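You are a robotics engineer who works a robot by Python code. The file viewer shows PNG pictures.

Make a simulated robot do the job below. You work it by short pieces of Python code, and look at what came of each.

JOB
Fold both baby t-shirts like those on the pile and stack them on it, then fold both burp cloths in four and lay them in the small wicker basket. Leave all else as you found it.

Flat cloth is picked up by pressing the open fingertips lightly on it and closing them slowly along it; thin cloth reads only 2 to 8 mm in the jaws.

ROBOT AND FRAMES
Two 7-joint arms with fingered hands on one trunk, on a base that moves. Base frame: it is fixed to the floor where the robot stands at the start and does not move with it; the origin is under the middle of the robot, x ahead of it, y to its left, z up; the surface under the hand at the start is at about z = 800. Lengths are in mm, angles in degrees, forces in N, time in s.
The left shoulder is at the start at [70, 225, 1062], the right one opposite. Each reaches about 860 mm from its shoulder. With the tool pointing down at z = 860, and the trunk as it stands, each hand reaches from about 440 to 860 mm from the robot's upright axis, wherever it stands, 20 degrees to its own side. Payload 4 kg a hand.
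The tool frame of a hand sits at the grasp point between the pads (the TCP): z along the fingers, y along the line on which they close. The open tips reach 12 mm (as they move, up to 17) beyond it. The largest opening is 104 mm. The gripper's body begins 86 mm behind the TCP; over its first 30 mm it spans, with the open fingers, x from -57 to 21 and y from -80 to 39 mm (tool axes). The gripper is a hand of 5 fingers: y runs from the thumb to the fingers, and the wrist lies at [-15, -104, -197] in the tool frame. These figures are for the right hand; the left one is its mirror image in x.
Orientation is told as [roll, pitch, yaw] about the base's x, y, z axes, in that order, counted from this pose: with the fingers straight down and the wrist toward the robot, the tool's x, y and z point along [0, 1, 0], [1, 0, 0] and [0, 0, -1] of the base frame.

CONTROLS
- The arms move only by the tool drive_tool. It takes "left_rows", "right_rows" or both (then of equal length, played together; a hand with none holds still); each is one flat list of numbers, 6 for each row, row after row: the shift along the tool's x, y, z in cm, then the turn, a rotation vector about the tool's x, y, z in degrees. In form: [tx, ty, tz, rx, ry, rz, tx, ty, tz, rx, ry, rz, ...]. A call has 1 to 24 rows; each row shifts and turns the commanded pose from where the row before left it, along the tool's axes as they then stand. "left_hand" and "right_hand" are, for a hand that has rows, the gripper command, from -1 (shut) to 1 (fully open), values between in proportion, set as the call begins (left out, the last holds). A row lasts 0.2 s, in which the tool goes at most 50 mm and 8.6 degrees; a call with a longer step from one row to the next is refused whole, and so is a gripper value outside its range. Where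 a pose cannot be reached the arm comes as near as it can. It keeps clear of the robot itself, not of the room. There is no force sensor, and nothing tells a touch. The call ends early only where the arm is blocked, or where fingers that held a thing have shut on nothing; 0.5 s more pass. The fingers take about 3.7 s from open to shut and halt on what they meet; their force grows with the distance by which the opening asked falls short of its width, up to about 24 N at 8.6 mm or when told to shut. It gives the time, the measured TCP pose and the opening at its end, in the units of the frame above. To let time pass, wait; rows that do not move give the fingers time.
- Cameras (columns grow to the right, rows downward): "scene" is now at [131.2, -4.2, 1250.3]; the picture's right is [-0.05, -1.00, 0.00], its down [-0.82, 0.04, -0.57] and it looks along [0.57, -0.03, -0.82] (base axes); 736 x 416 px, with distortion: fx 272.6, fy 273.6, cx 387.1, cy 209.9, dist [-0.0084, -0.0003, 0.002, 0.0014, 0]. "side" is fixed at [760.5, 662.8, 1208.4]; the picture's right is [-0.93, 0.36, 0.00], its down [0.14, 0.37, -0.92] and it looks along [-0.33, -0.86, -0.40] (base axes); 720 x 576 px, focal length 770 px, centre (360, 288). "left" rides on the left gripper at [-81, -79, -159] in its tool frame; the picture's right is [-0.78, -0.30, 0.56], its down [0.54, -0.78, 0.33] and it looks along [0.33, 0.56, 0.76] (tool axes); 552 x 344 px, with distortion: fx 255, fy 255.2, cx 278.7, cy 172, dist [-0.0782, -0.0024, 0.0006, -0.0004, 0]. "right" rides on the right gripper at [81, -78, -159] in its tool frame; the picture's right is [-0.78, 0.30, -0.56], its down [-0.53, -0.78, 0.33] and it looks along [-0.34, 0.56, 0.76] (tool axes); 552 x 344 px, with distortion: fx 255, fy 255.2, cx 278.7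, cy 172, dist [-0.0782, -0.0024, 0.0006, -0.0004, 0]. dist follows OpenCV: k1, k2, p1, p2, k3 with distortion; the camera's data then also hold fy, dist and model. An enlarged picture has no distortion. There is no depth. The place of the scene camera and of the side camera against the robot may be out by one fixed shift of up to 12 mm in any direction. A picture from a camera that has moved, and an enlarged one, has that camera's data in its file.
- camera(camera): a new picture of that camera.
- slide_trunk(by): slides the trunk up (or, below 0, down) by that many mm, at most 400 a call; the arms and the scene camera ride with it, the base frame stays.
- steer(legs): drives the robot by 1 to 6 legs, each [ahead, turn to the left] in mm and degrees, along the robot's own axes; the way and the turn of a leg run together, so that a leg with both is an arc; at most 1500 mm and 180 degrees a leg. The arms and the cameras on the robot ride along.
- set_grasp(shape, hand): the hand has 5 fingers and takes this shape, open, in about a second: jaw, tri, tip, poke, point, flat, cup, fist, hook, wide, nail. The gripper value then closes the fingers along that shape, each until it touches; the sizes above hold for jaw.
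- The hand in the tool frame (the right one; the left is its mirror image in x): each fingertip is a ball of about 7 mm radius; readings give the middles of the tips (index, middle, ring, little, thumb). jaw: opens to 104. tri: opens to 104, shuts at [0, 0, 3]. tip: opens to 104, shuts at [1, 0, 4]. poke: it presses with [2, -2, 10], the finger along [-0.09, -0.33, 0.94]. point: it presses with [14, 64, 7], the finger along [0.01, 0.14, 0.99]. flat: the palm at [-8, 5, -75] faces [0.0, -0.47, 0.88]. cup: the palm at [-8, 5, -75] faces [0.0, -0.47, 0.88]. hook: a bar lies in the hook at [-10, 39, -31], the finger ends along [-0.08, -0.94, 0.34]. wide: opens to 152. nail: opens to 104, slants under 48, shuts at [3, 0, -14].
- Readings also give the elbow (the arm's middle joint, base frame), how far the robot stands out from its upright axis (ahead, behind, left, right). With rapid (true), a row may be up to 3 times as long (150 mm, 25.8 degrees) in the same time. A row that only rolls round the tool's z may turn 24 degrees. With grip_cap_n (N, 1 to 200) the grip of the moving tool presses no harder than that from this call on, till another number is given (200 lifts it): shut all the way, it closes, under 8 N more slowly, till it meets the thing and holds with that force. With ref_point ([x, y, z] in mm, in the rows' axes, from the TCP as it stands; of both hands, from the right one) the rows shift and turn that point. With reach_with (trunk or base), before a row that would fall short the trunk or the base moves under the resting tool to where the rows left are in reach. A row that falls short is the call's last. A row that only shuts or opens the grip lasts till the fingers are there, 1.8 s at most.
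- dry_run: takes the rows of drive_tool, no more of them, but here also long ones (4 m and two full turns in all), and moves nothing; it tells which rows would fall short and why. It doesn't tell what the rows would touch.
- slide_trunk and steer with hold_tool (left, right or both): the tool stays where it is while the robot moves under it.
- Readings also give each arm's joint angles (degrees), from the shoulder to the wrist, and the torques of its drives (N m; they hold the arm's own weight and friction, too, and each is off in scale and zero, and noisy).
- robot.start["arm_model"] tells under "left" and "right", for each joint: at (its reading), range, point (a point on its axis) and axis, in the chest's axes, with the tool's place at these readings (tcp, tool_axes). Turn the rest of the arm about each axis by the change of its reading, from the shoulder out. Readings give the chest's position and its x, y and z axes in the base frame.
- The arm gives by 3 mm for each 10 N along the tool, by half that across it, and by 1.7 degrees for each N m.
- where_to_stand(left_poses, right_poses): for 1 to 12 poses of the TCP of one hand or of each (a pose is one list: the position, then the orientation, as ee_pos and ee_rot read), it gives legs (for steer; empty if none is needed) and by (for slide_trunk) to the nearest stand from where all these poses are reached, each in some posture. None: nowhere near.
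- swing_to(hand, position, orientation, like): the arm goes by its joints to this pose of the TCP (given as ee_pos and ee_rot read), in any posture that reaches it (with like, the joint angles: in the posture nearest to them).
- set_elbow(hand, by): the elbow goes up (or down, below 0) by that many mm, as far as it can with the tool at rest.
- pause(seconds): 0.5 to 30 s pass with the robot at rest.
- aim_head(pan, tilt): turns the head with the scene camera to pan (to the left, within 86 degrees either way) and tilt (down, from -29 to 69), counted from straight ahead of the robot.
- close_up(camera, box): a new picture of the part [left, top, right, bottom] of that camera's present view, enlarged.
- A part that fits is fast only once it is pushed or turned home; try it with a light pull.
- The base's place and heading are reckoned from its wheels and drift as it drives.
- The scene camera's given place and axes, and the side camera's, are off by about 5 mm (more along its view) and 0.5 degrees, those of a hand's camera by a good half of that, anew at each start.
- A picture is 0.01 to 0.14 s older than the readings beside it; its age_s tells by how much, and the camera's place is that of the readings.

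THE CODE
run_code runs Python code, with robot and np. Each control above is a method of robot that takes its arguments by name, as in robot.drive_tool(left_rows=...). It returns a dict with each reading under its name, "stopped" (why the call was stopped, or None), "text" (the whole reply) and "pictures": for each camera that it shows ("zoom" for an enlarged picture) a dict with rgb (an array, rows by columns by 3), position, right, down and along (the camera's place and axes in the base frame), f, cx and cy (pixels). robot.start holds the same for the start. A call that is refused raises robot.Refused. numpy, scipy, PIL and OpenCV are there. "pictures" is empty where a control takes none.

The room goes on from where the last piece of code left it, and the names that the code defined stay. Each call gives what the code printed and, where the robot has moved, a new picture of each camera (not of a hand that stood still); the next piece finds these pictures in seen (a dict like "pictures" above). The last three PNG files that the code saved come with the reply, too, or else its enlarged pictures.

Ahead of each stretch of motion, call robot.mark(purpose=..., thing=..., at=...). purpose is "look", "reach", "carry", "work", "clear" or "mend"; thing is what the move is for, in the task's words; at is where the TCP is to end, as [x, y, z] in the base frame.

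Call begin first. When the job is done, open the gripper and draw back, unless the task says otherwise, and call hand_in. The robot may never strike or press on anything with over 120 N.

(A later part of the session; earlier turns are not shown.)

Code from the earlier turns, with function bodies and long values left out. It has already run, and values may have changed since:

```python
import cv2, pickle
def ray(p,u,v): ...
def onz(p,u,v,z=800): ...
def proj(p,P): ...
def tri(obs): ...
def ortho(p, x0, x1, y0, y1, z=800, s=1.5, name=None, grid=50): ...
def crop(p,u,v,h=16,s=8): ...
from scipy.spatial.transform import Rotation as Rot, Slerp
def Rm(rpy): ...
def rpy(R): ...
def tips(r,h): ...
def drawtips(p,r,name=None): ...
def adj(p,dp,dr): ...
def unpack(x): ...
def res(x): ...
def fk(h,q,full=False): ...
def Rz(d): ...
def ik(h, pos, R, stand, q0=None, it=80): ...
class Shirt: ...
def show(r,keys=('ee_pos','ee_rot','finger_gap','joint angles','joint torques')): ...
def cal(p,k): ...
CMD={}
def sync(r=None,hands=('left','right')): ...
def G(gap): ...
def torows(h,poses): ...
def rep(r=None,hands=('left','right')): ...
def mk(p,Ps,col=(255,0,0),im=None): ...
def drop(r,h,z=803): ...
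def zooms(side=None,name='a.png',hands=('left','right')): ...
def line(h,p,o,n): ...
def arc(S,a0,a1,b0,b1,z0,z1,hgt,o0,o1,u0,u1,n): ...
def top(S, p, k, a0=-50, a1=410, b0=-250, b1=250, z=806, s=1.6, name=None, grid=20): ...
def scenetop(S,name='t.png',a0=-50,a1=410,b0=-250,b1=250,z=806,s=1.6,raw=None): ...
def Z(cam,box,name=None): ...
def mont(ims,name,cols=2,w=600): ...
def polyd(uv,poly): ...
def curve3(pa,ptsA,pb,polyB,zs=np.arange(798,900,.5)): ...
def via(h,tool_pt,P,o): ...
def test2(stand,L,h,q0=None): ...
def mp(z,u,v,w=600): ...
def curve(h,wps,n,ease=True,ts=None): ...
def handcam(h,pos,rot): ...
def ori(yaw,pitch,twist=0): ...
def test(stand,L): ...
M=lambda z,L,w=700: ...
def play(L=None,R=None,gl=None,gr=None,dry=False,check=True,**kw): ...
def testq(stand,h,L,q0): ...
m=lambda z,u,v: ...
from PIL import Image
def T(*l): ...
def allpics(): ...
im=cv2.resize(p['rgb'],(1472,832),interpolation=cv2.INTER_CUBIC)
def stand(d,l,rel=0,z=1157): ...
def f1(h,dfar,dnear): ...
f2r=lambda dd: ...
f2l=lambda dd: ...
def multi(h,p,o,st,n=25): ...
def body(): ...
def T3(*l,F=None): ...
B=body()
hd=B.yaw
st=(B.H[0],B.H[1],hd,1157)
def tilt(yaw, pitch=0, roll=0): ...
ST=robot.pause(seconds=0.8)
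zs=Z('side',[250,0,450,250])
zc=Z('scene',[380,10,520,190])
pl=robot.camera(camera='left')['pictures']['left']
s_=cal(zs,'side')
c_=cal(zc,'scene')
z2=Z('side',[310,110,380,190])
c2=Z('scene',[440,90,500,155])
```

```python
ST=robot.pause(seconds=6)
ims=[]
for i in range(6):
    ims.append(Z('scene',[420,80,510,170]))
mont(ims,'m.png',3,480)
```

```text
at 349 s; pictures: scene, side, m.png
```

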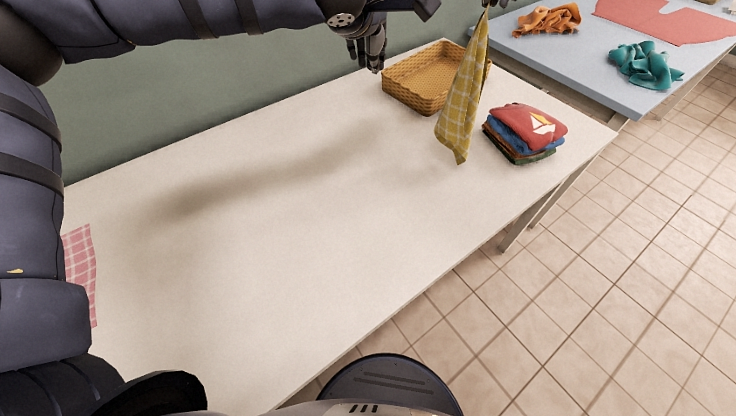

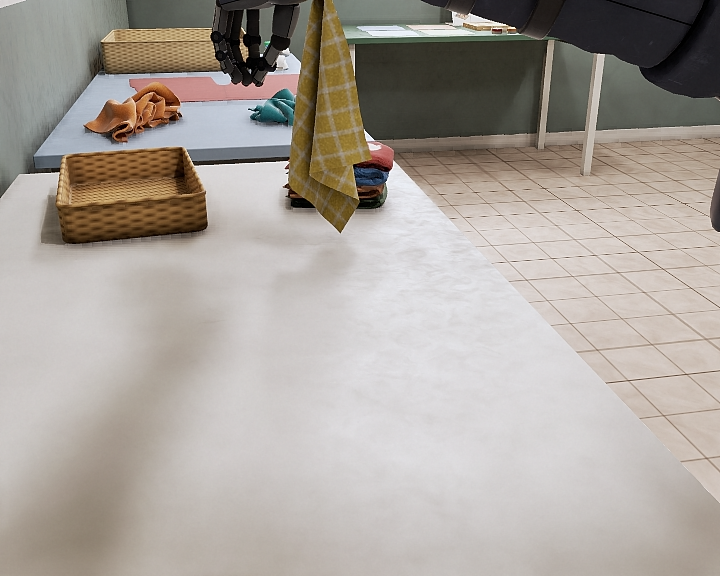

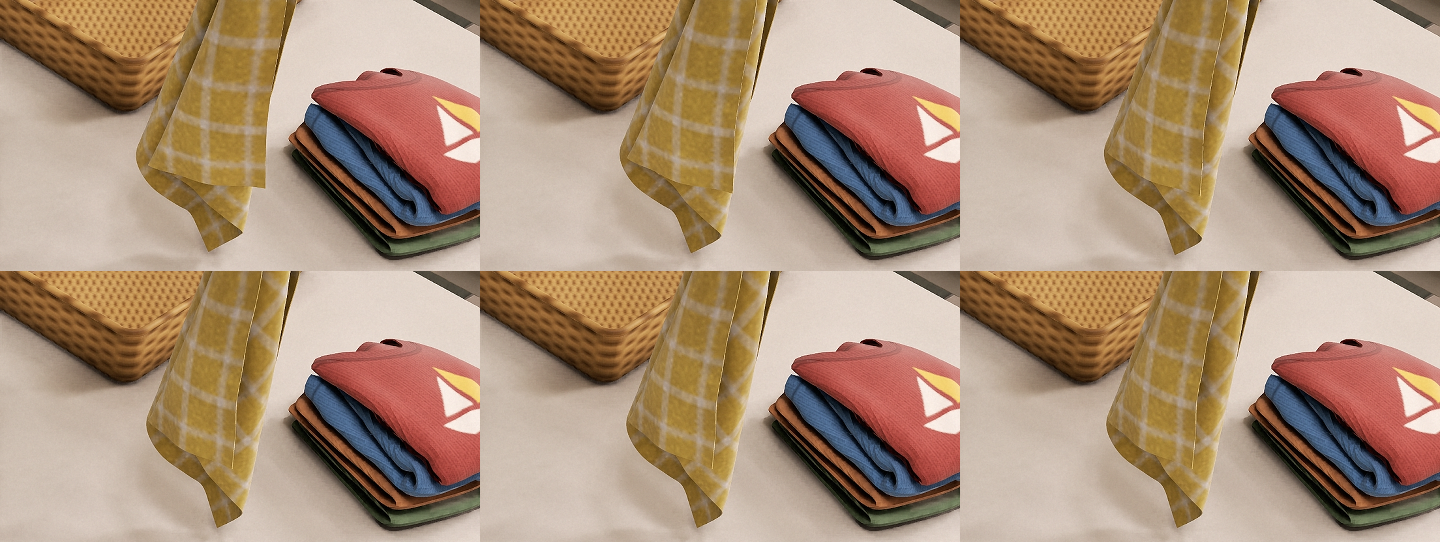

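```python
play(R=curve('right',[(B.P(-70,680,1135),ori(hd-45,-14,0))],6))
ST=robot.pause(seconds=3)
ims=[]
for i in range(3):
    ims.append(Z('scene',[420,90,510,180]))
zs=Z('side',[280,120,410,260]); zc=Z('scene',[420,90,510,180])
mont(ims,'m.png',3,480)
Image.fromarray(zs['rgb']).save('a.png'); Image.fromarray(zc['rgb']).save('b.png')
```

```text
at 354 s; pictures: scene, right, side, m.png, a.png, b.png
```

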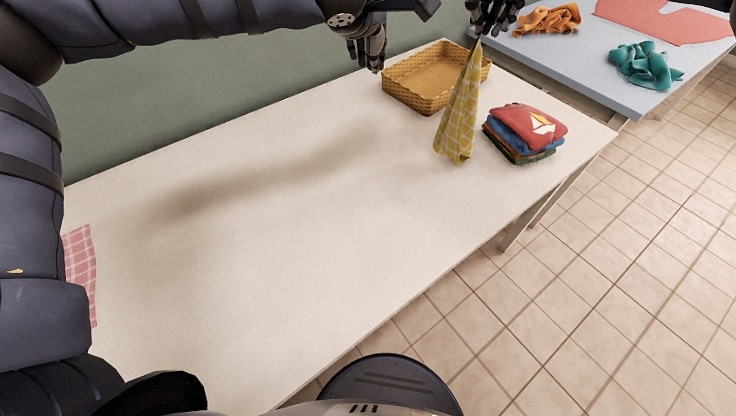

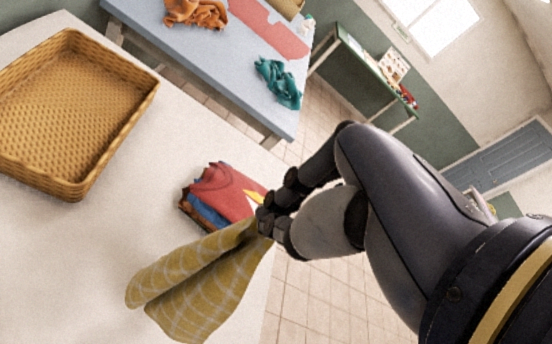

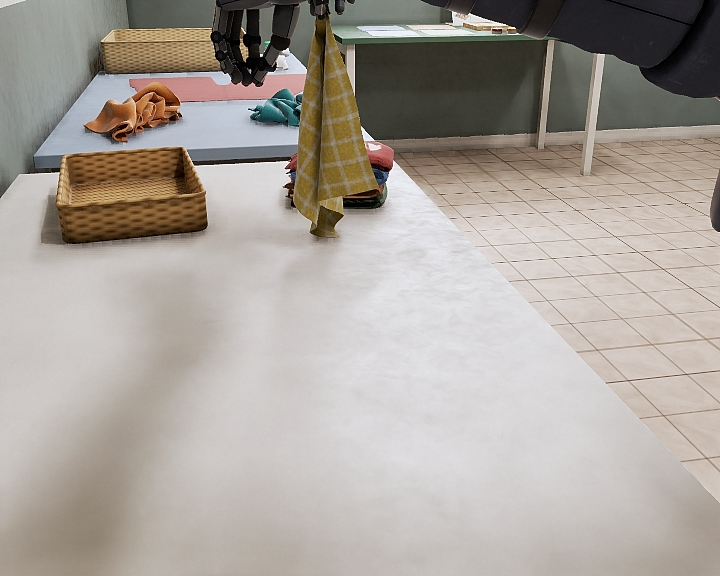

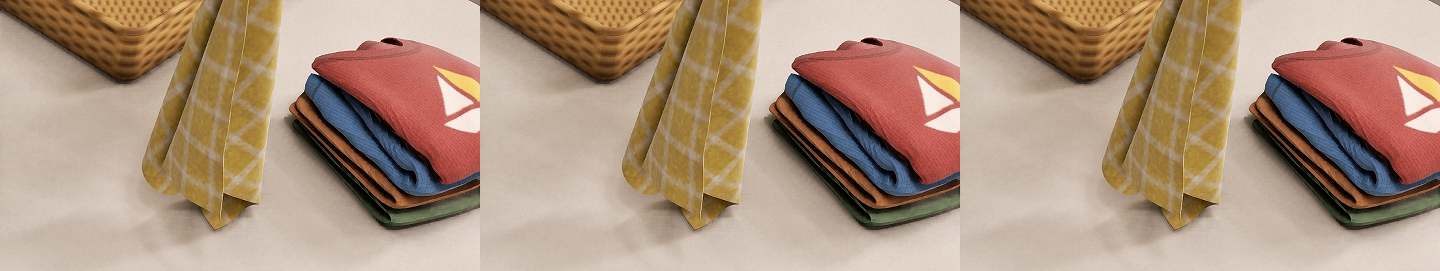

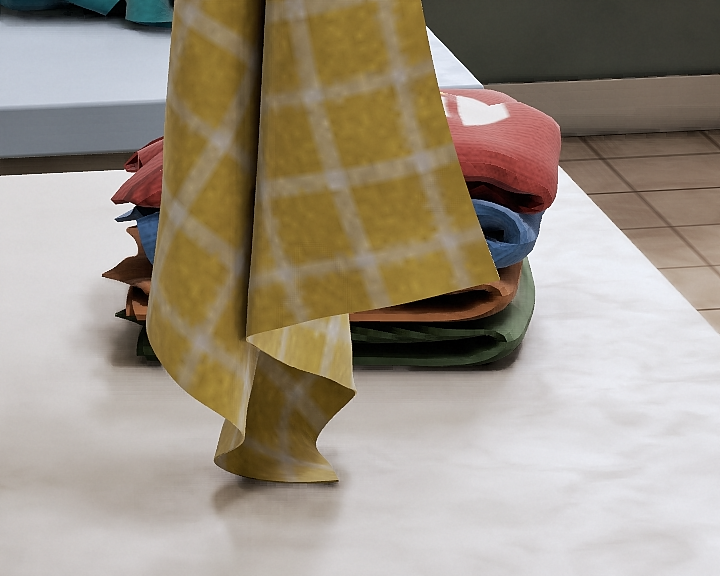

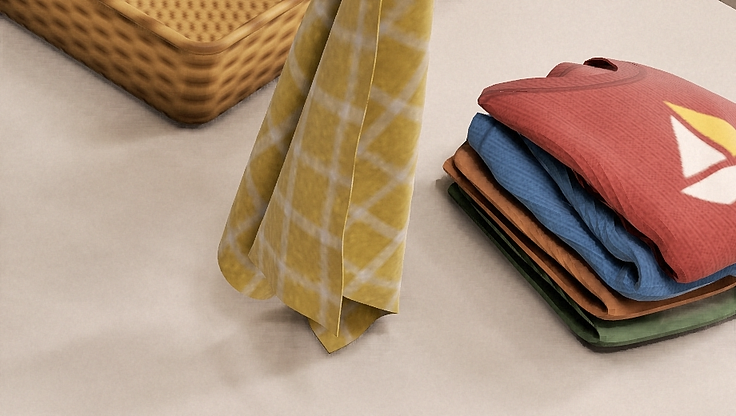

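```python
s_=cal(zs,'side'); c_=cal(zc,'scene')
C=T3((c_,337,337),(s_,499,280)); T3((c_,248,256),(s_,247,338)); 
P1=T3((c_,324,290),(s_,447,240)); P2=T3((c_,282,266),(s_,365,260)); P3=T3((c_,331,242),(s_,421,161)); P4=T3((c_,290,213),(s_,335,179))
T3((c_,398,313),(s_,355,391))
n=np.cross(P3-P2,P4-P1); n/=np.linalg.norm(n); print('normal',n, 'heading rel',np.degrees(np.arctan2(n[1],n[0]))-hd)
```

```text
ab [-80. 587.] z 897 [0.4, 0.4]
ab [-38. 665.] z 873 [0.6, 0.6]
ab [-71. 603.] z 911 [0.0, 0.0]
ab [-51. 624.] z 905 [0.2, 0.2]
ab [-69. 611.] z 937 [1.9, 1.9]
ab [-50. 634.] z 931 [1.4, 1.4]
ab [-130.  686.] z 824 [1.1, 1.1]
normal [0.28721582 0.94236056 0.17164976] heading rel 128.94965107427663
at 354 s; pictures: none, as the robot has not moved
```

```python
phi=35; og=tilt(hd+phi-90,0,45); ph=np.radians(phi)
G=P1-Rm(og)@np.array([1,0,3.])
fv=B.P(np.sin(ph),np.cos(ph),0)-B.P(0,0,0)
pre=G-55*fv+np.array([0,0,22])
robot.mark(purpose='mend',thing='yellow burp cloth',at=[float(v) for v in G])
Lw=curve('left',[(B.P(70,560,1030),tilt(hd-20,-8,12)),(B.P(-45,500,980),tilt(hd-45,-2,35)),(pre,og)],16)
play(L=Lw,gl=44); rep(hands=['left'])
pl=robot.camera(camera='left')['pictures']['left']
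im=cv2.resize(pl['rgb'],None,fx=2,fy=2,interpolation=cv2.INTER_CUBIC)
for P in (C,P1,P2,P3,P4):
    u,v=proj(cal(pl,'left'),[P])[0]; cv2.circle(im,(int(2*u),int(2*v)),4,(255,0,0),1)
Image.fromarray(im).save('c.png')
zs=Z('side',[280,90,450,260],'a.png')
```

```text
Traceback (most recent call last):
  File "code135", line 7, in <module>
    play(L=Lw,gl=44); rep(hands=['left'])
    ~~~~^^^^^^^^^^^^
  File "code84", line 8, in play
    r=_play(L,R,gl,gr,**kw)
  File "code10", line 41, in play
    if gl is not None and 'left' in P: a['left_hand']=G(gl)
                                                      ~^^^^
TypeError: 'numpy.ndarray' object is not callable
at 354 s; pictures: scene, side
```

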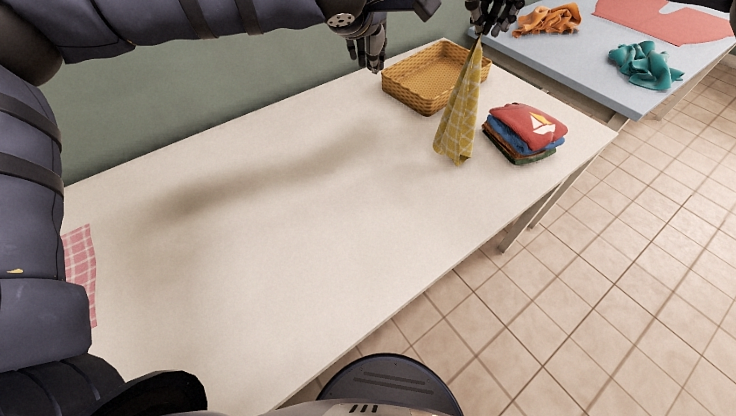

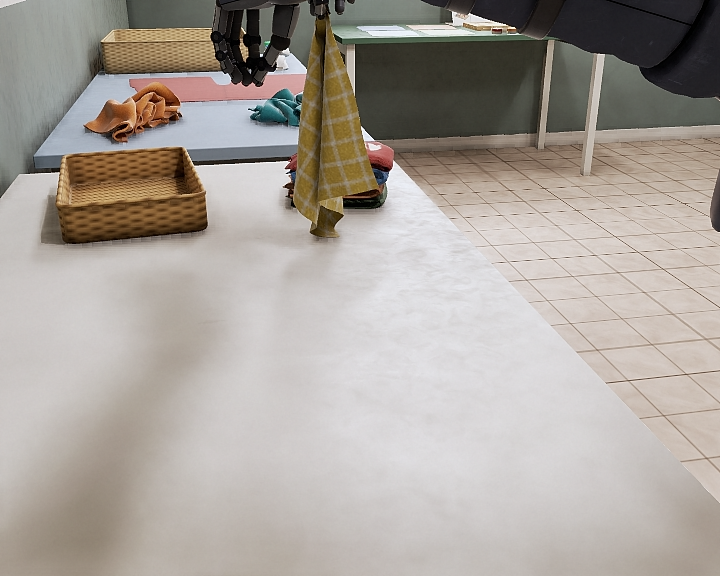

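```python
GP=G
def G(gap): return float(np.clip(gap/52-1,-1,1))
robot.mark(purpose='mend',thing='yellow burp cloth',at=[float(v) for v in GP])
play(L=Lw,gl=44); rep(hands=['left'])
pl=robot.camera(camera='left')['pictures']['left']
im=cv2.resize(pl['rgb'],None,fx=2,fy=2,interpolation=cv2.INTER_CUBIC)
for P in (C,P1,P2,P3,P4):
    u,v=proj(cal(pl,'left'),[P])[0]; cv2.circle(im,(int(2*u),int(2*v)),4,(255,0,0),1)
Image.fromarray(im).save('c.png')
zs=Z('side',[280,90,450,260],'a.png')
```

```text
t 357.4 stopped None chest [98.0, 204.8, 1156.4]
left [323.9, -314.4, 934.5] [45.2, -0.1, -110.7] err [-0.3 -0.2  0.2] gap 44.1
   tips [[-6.5, 30.2, 4.0], [11.4, 29.1, 4.2], [28.2, 30.8, 0.5], [42.2, 30.8, -12.3], [-0.3, -29.9, 2.8]] low z [920.1 932.7 947.2 966.2 925.3]
   q [99.9, -2.3, -112.5, 96.2, 38.2, -71.9, 47.6] tau [17.0, 0.96, 6.34, -0.94, -1.04, -0.14, 0.12]
at 357 s; pictures: scene, left, side, c.png, a.png
```

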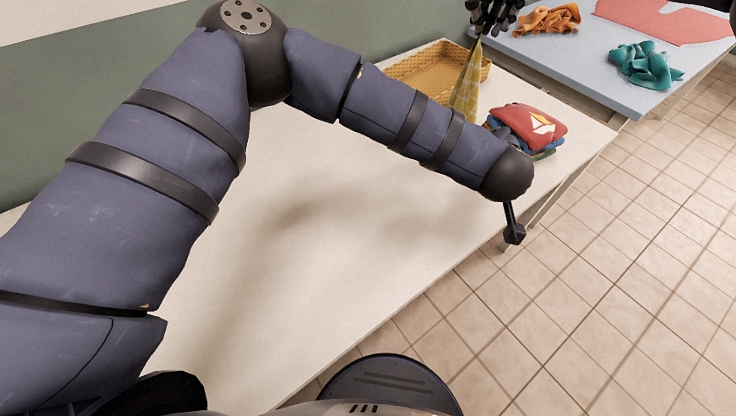

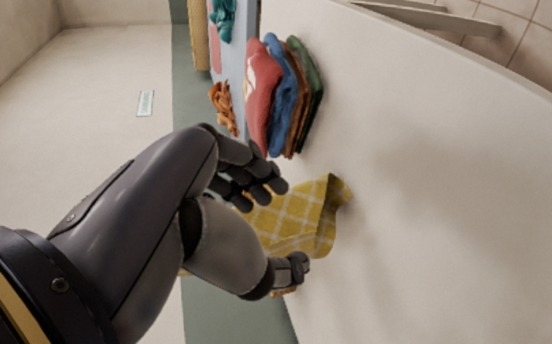

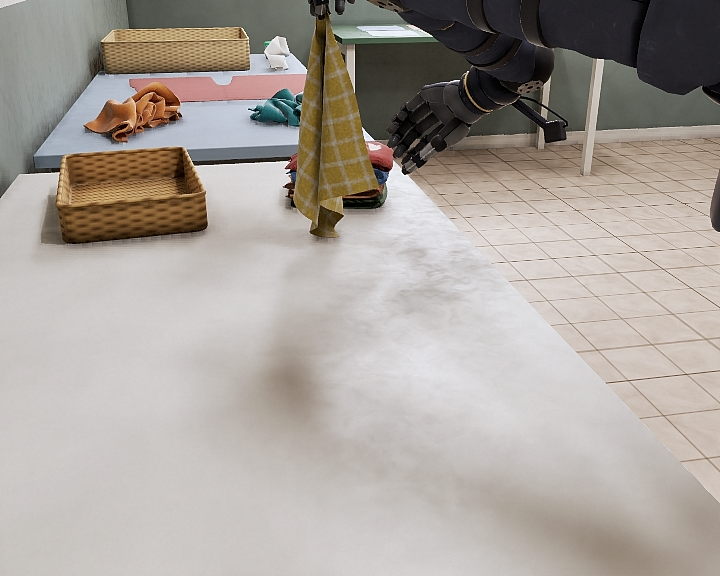

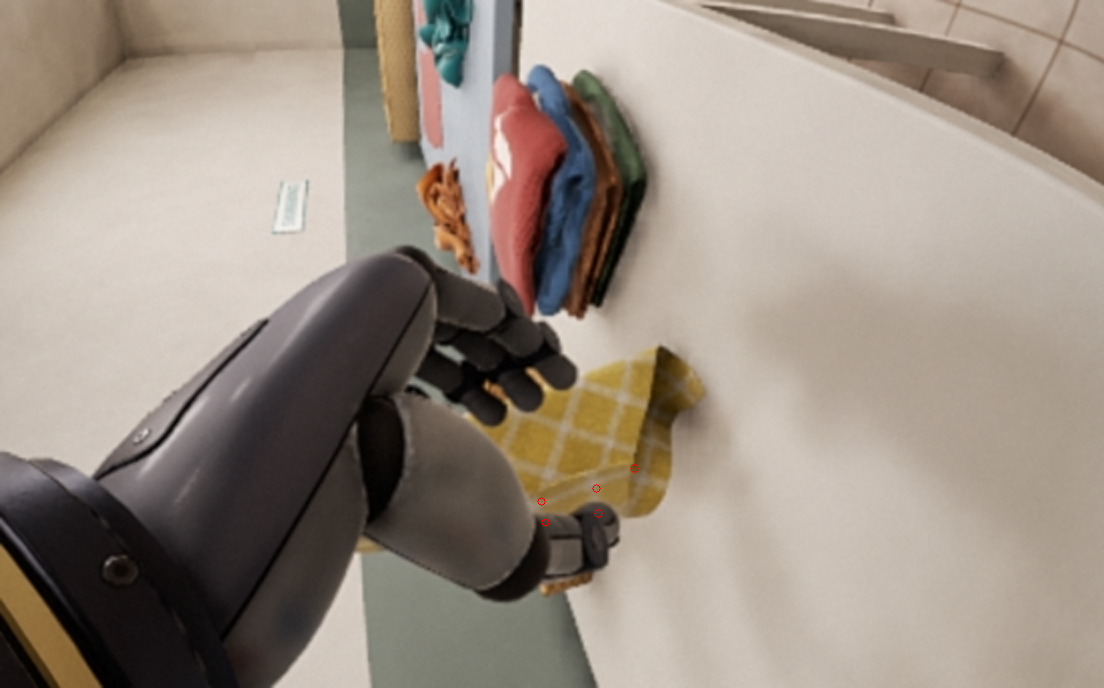

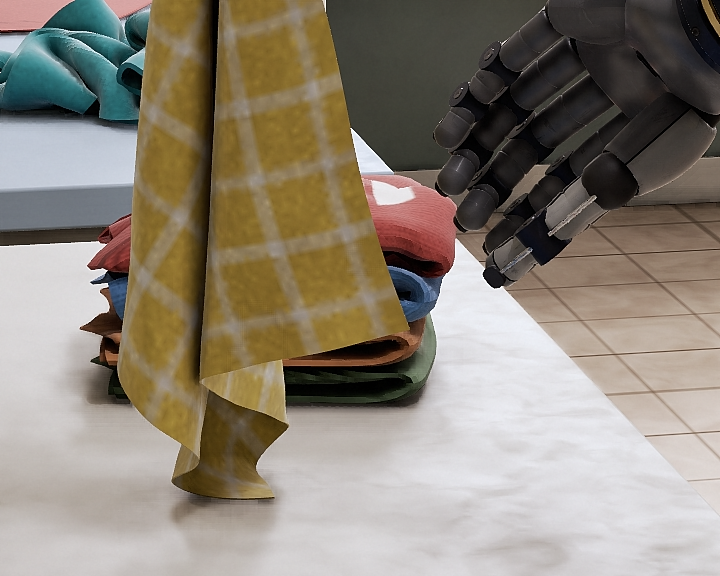

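```python
G2=GP+4*fv+np.array([0,0,3])
play(L=curve('left',[(G2,og)],6))
z1=Z('side',[320,120,440,220]); z2=Z('left',[220,160,360,300])
play(L=line('left',G2,og,8),gl=0); rep(hands=['left'])
z3=Z('side',[320,120,440,220]); z4=Z('left',[220,160,360,300])
mont([z1,z2,z3,z4],'m.png',2,650)
```

```text
t 362.9 stopped None chest [98.0, 204.9, 1156.4]
left [377.3, -335.1, 915.3] [45.1, -0.2, -110.7] err [-2.   0.2 -0. ] gap 0.0
   tips [[-5.9, 2.0, 4.1], [9.9, 2.0, 5.0], [28.4, -0.1, 0.0], [42.0, 1.3, -12.1], [2.1, -5.1, 1.9]] low z [901.2 911.8 928.4 946.6 908.4]
   q [97.3, 2.5, -114.6, 91.8, 35.0, -64.4, 44.2] tau [17.93, 0.27, 6.62, -1.43, -1.02, -0.31, 0.0]
at 364 s; pictures: scene, left, side, m.png
```

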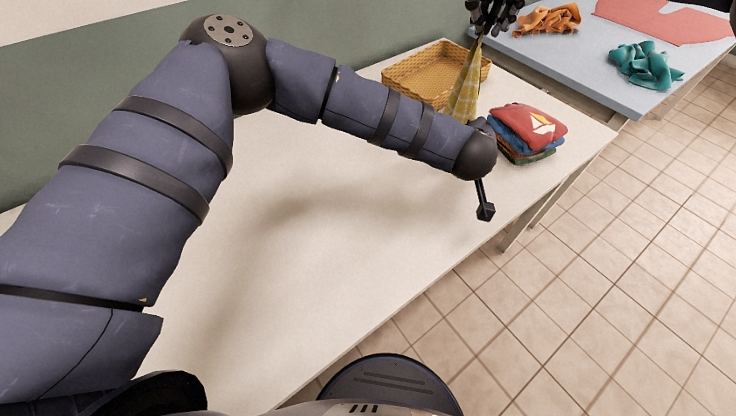

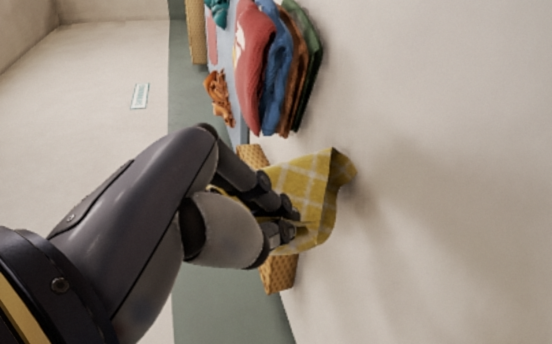

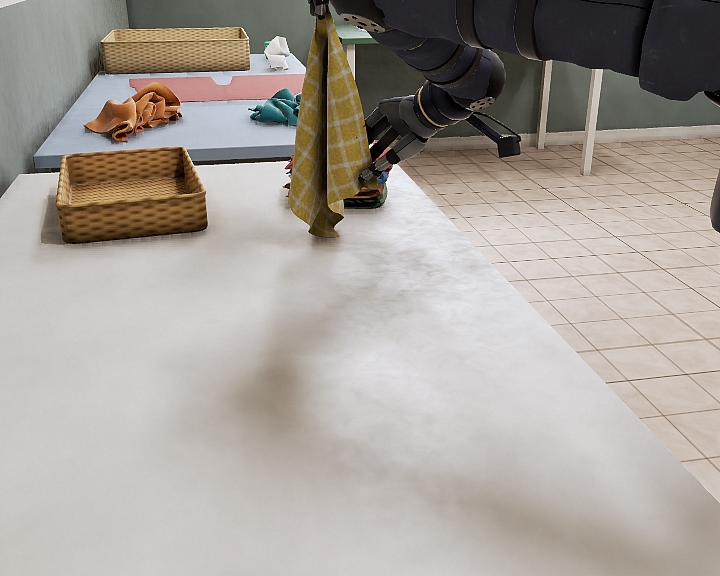

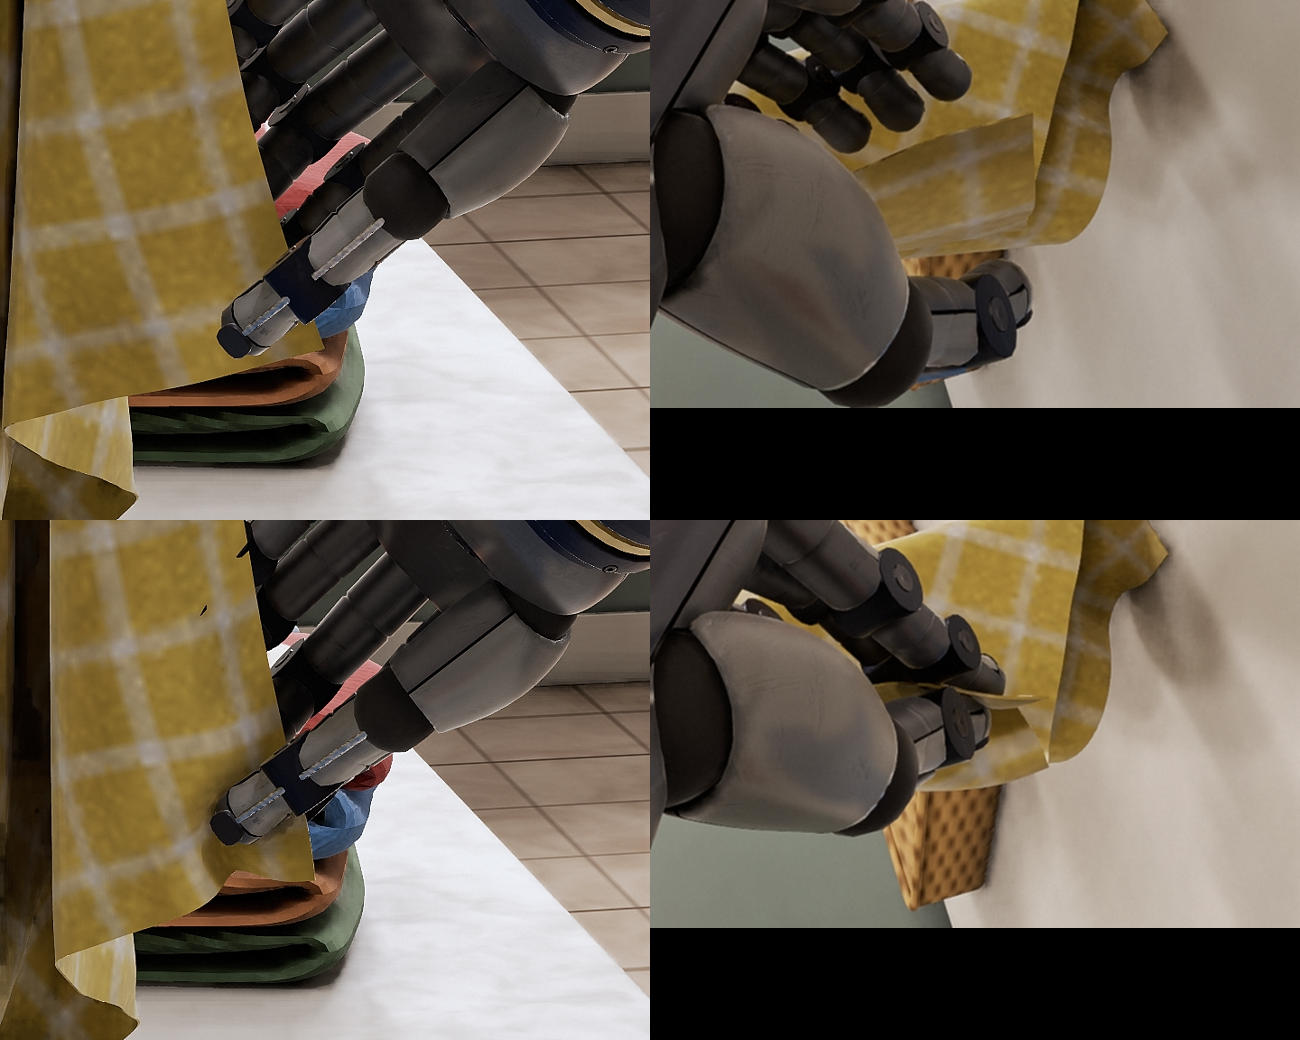

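```python
n=18; Lw=[];Rw=[]
pR0=np.array([*B.ab(CMD['right'][0]),CMD['right'][0][2]]); pL0=np.array([*B.ab(CMD['left'][0]),CMD['left'][0][2]])
th0=np.arctan2(pR0[1]-pL0[1],pR0[2]-pL0[2]); D0=np.hypot(pR0[1]-pL0[1],pR0[2]-pL0[2])
for i in range(1,n+1):
    u=i/n; w=.3*u+.7*(1-np.cos(np.pi*u))/2
    R_=pR0+(np.array([-50,712,1090])-pR0)*w
    th=th0+(np.radians(90)-th0)*w; D=D0+(222-D0)*min(1,2.5*w)
    L_=np.array([pL0[0]+(-50-pL0[0])*w,R_[1]-D*np.sin(th),R_[2]-D*np.cos(th)])
    Rw.append((B.P(*R_),Rm(ori(hd-45+45*w,-14+6*w,0)))); Lw.append((B.P(*L_),Rm(tilt(hd-55-30*w,0,45-37*w))))
robot.mark(purpose='mend',thing='yellow burp cloth',at=[float(v) for v in Lw[-1][0]])
play(L=Lw,R=Rw); rep()
ST=robot.pause(seconds=1.0)
zs=Z('side',[220,0,520,260],'a.png'); zc=Z('scene',[360,20,580,260],'b.png')
```

```text
t 368.3 stopped None chest [98.2, 204.8, 1157.1]
left [331.2, -229.6, 1089.5] [8.1, -0.1, -140.7] err [-0.9 -0.  -0.5] gap 0.0
   tips [[-7.1, 0.1, 3.1], [10.1, 2.8, 6.2], [28.4, -0.1, 0.0], [42.0, 1.3, -12.1], [3.1, -5.2, 1.5]] low z [1078.4 1077.8 1086.5 1100.4 1081.4]
   q [109.5, 24.4, -91.8, 97.5, 109.0, -56.0, -14.3] tau [17.06, -0.91, 7.88, -1.1, 0.28, 0.58, 0.03]
right [456.3, -412.5, 1090.8] [0.3, -8.3, -56.0] err [-0.3  0.9  0.8] gap 0.0
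   tips [[5.8, -0.4, 2.9], [-6.7, 2.0, 4.9], [-28.4, -0.4, 0.4], [-42.6, 1.0, -11.3], [-0.2, -6.1, 3.8]] low z [1080.9 1079.2 1083.2 1094.9 1079.2]
   q [109.8, 16.2, -102.4, 70.2, -108.3, 64.2, -118.8] tau [18.76, 0.74, 7.0, -2.51, -0.99, -0.59, -0.01]
at 370 s; pictures: scene, right, left, side, a.png, b.png
```

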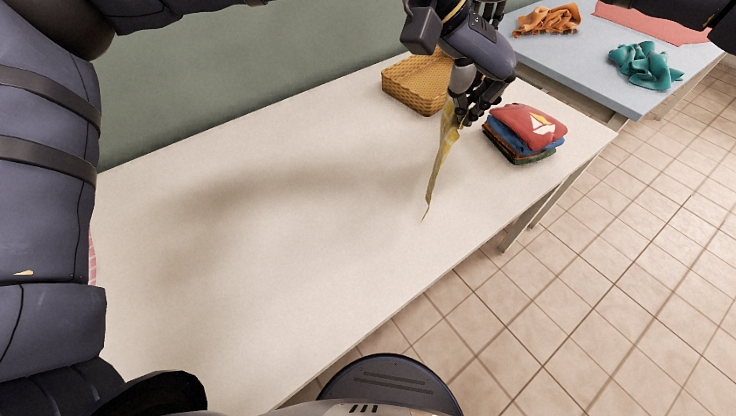

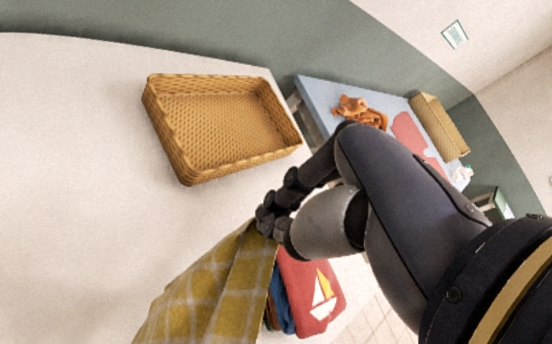

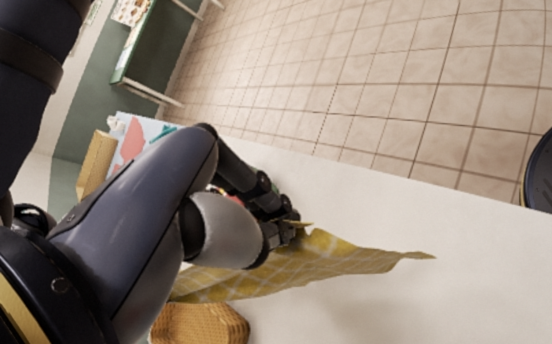

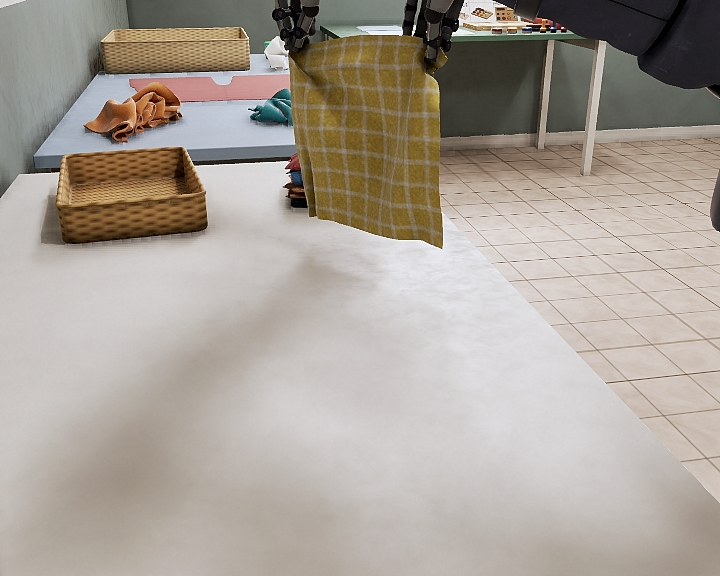

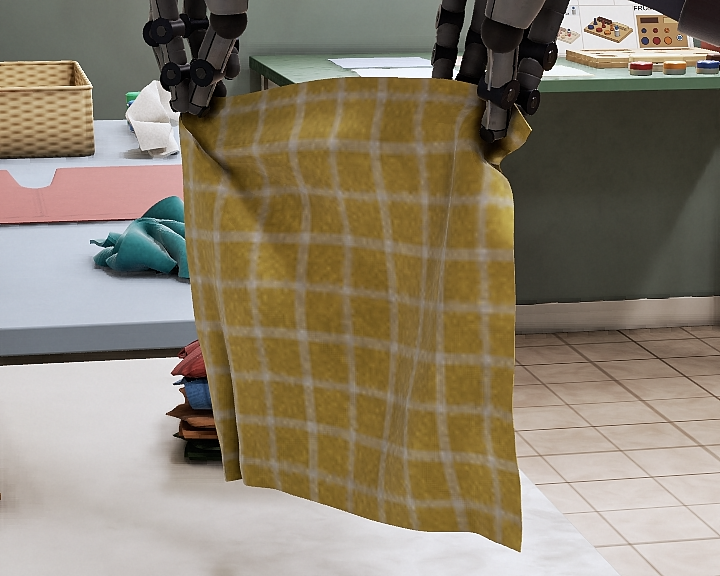

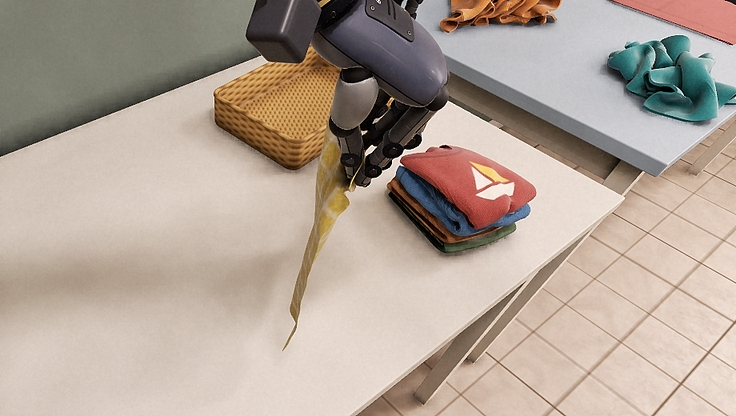

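```python
zs=Z('side',[280,170,460,260]); zc=Z('scene',[400,130,470,230]); zl=Z('left',[160,200,450,320]); zr=Z('right',[110,200,300,344])
mont([zs,zc,zl,zr],'m.png',2,720)
s_=cal(zs,'side'); c_=cal(zc,'scene'); print(zs['rgb'].shape,zc['rgb'].shape,zl['rgb'].shape)
```

```text
(576, 720, 3) (416, 736, 3) (347, 552, 3)
at 370 s; pictures: m.png
```

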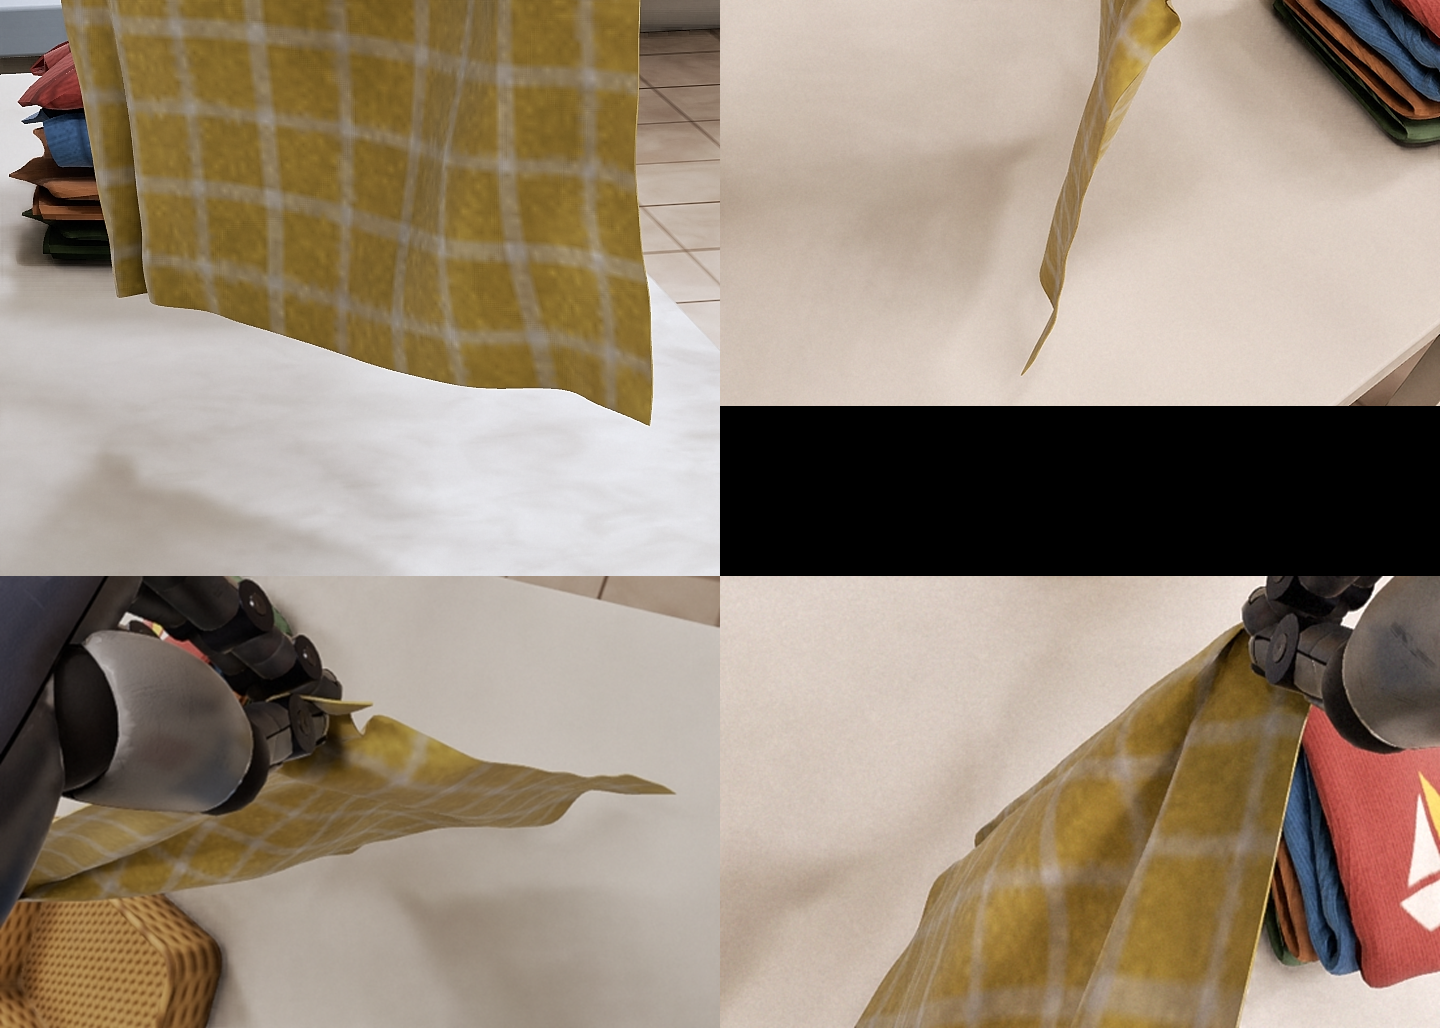

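```python
r_=cal(zr,'right'); k1=736/720; k2=zr['rgb'].shape[1]/720
T3((s_,650,426),(c_,(1021-720)*k1,376*k1))
T3((s_,118,297),(r_,(976-720)*k2,(845-576)*k2))
T3((s_,152,302),(r_,(933-720)*k2,(880-576)*k2))
T3((s_,470,388),(c_,(1040-720)*k1,275*k1))
```

```text
ab [-11. 443.] z 857 [0.8, 0.8]
ab [-48. 686.] z 843 [3.2, 3.2]
ab [-38. 665.] z 848 [1.1, 1.1]
ab [-16. 514.] z 853 [0.3, 0.3]
at 370 s; pictures: none, as the robot has not moved
```

```python
robot.mark(purpose='work',thing='yellow burp cloth',at=list(B.P(150,492,900)))
path=[(-35,1046),(30,1010),(100,952),(150,908)]
Lw=curve('left',[(B.P(a_,492,z_-7),tilt(hd-86,0,r)) for (a_,z_),r in zip(path,(0,-6,-8,-8))],18)
Rw=curve('right',[(B.P(a_,715,z_+7),ori(hd,-6,0)) for (a_,z_) in path],18)
print([round(np.linalg.norm(l[0]-r[0])) for l,r in zip(Lw,Rw)])
play(L=Lw,R=Rw); rep()
zs=Z('side',[230,120,530,360],'a.png'); zc=Z('scene',[280,90,480,270],'b.png')
top(B,zc,'scene',-60,240,420,780,803,2.2,'t.png')
```

```text
[222, 223, 223, 224, 224, 224, 223, 223, 223, 223, 223, 223, 223, 223, 223, 223, 223, 223]
Traceback (most recent call last):
  File "code142", line 6, in <module>
    play(L=Lw,R=Rw); rep()
    ~~~~^^^^^^^^^^^
  File "code84", line 7, in play
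    if not t.startswith('every'): raise RuntimeError(t)
                                  ^^^^^^^^^^^^^^^^^^^^^
RuntimeError: right hand would fall short: row 18 (row 18: the arm would meet the robot's body; short by 7.0 mm and 0.0 degrees; no clear posture reaches the last pose from here; it does with the base 100.0 mm ahead and 0.0 to the left; it does with the tool turned by [17.0, -25.0, 3.0] degrees about the base axes; with reach_with the robot looks for a place from which the rows are in reach)
left fingertips at the last pose, as now bent (base frame): [[493.0, -114.0, 899.0], [501.0, -128.0, 894.0], [514.0, -141.0, 897.0], [523.0, -154.0, 907.0], [503.0, -118.0, 899.0]]
right fingertips at the last pose, as now bent (base frame): [[628.0, -300.0, 913.0], [619.0, -309.0, 911.0], [600.0, -319.0, 916.0], [587.0, -327.0, 928.0], [620.0, -298.0, 912.0]]
at 370 s; pictures: scene, side
```

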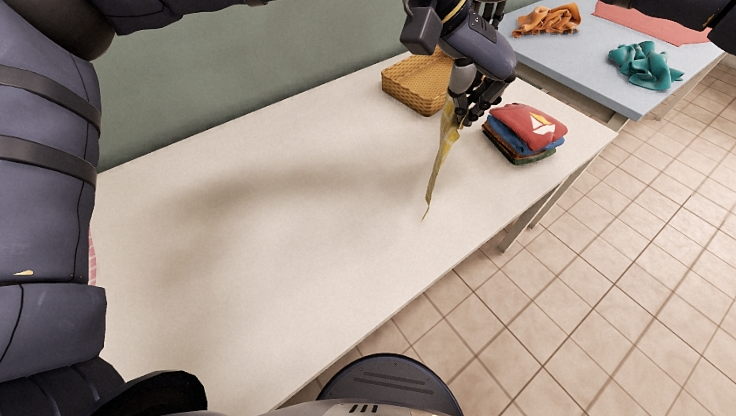

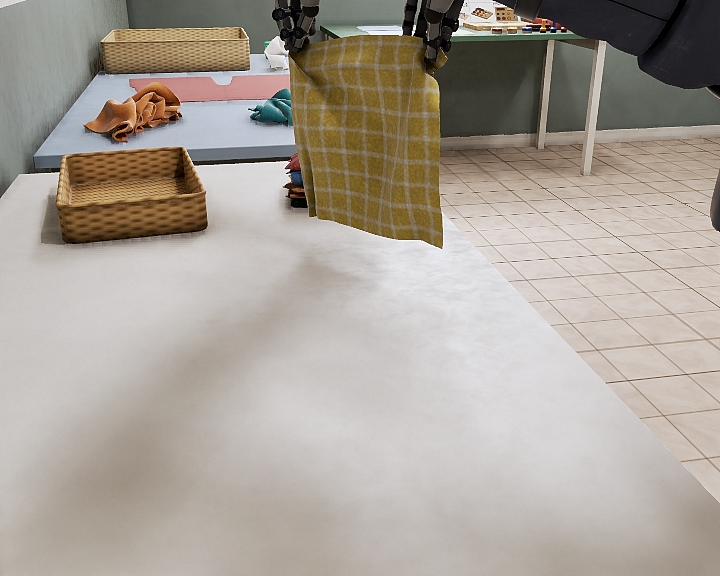

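```python
path=[(-58,1048),(5,1012),(75,953),(125,908)]
robot.mark(purpose='work',thing='yellow burp cloth',at=list(B.P(125,492,901)))
Lw=curve('left',[(B.P(a_,492,z_-7),tilt(hd-86,0,r)) for (a_,z_),r in zip(path,(0,-4,-5,-5))],18,ts=[0,.17,.45,.76,1])
Rw=curve('right',[(B.P(a_,715,z_+7),ori(hd+y_,-6,0)) for (a_,z_),y_ in zip(path,(2,5,8,10))],18,ts=[0,.17,.45,.76,1])
play(L=Lw,R=Rw); rep()
zs=Z('side',[230,120,530,360],'a.png'); zc=Z('scene',[280,90,480,270],'b.png')
_=top(B,zc,'scene',-90,210,420,780,803,2.2,'t.png')
```

```text
t 373.9 stopped None chest [98.2, 205.0, 1159.1]
left [476.8, -132.9, 901.1] [-5.1, 0.0, -141.7] err [-1.3  0.2  0.1] gap 0.0
   tips [[-7.1, 0.1, 3.1], [10.1, 2.8, 6.2], [28.4, -0.1, 0.0], [42.0, 1.3, -12.1], [3.1, -5.2, 1.5]] low z [891.6 887.  891.6 902.4 892.3]
   q [86.1, 47.6, -95.6, 97.8, 115.5, -56.1, -44.4] tau [16.35, -0.54, 7.45, 1.03, 0.55, 0.39, 0.06]
right [602.6, -316.6, 915.2] [-0.3, -6.0, -45.8] err [-0.6  1.2  0.2] gap 0.0
   tips [[5.8, -0.4, 2.9], [-6.7, 2.0, 4.9], [-28.4, -0.4, 0.4], [-42.6, 1.0, -11.3], [-0.2, -6.1, 3.8]] low z [905.2 903.6 907.9 919.8 903.8]
   q [86.0, -11.4, -96.1, 40.3, -122.7, 54.2, -125.2] tau [19.56, -1.31, 5.14, -0.5, -0.66, -0.61, -0.1]
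at 374 s; pictures: scene, right, left, side, a.png, b.png, t.png
```

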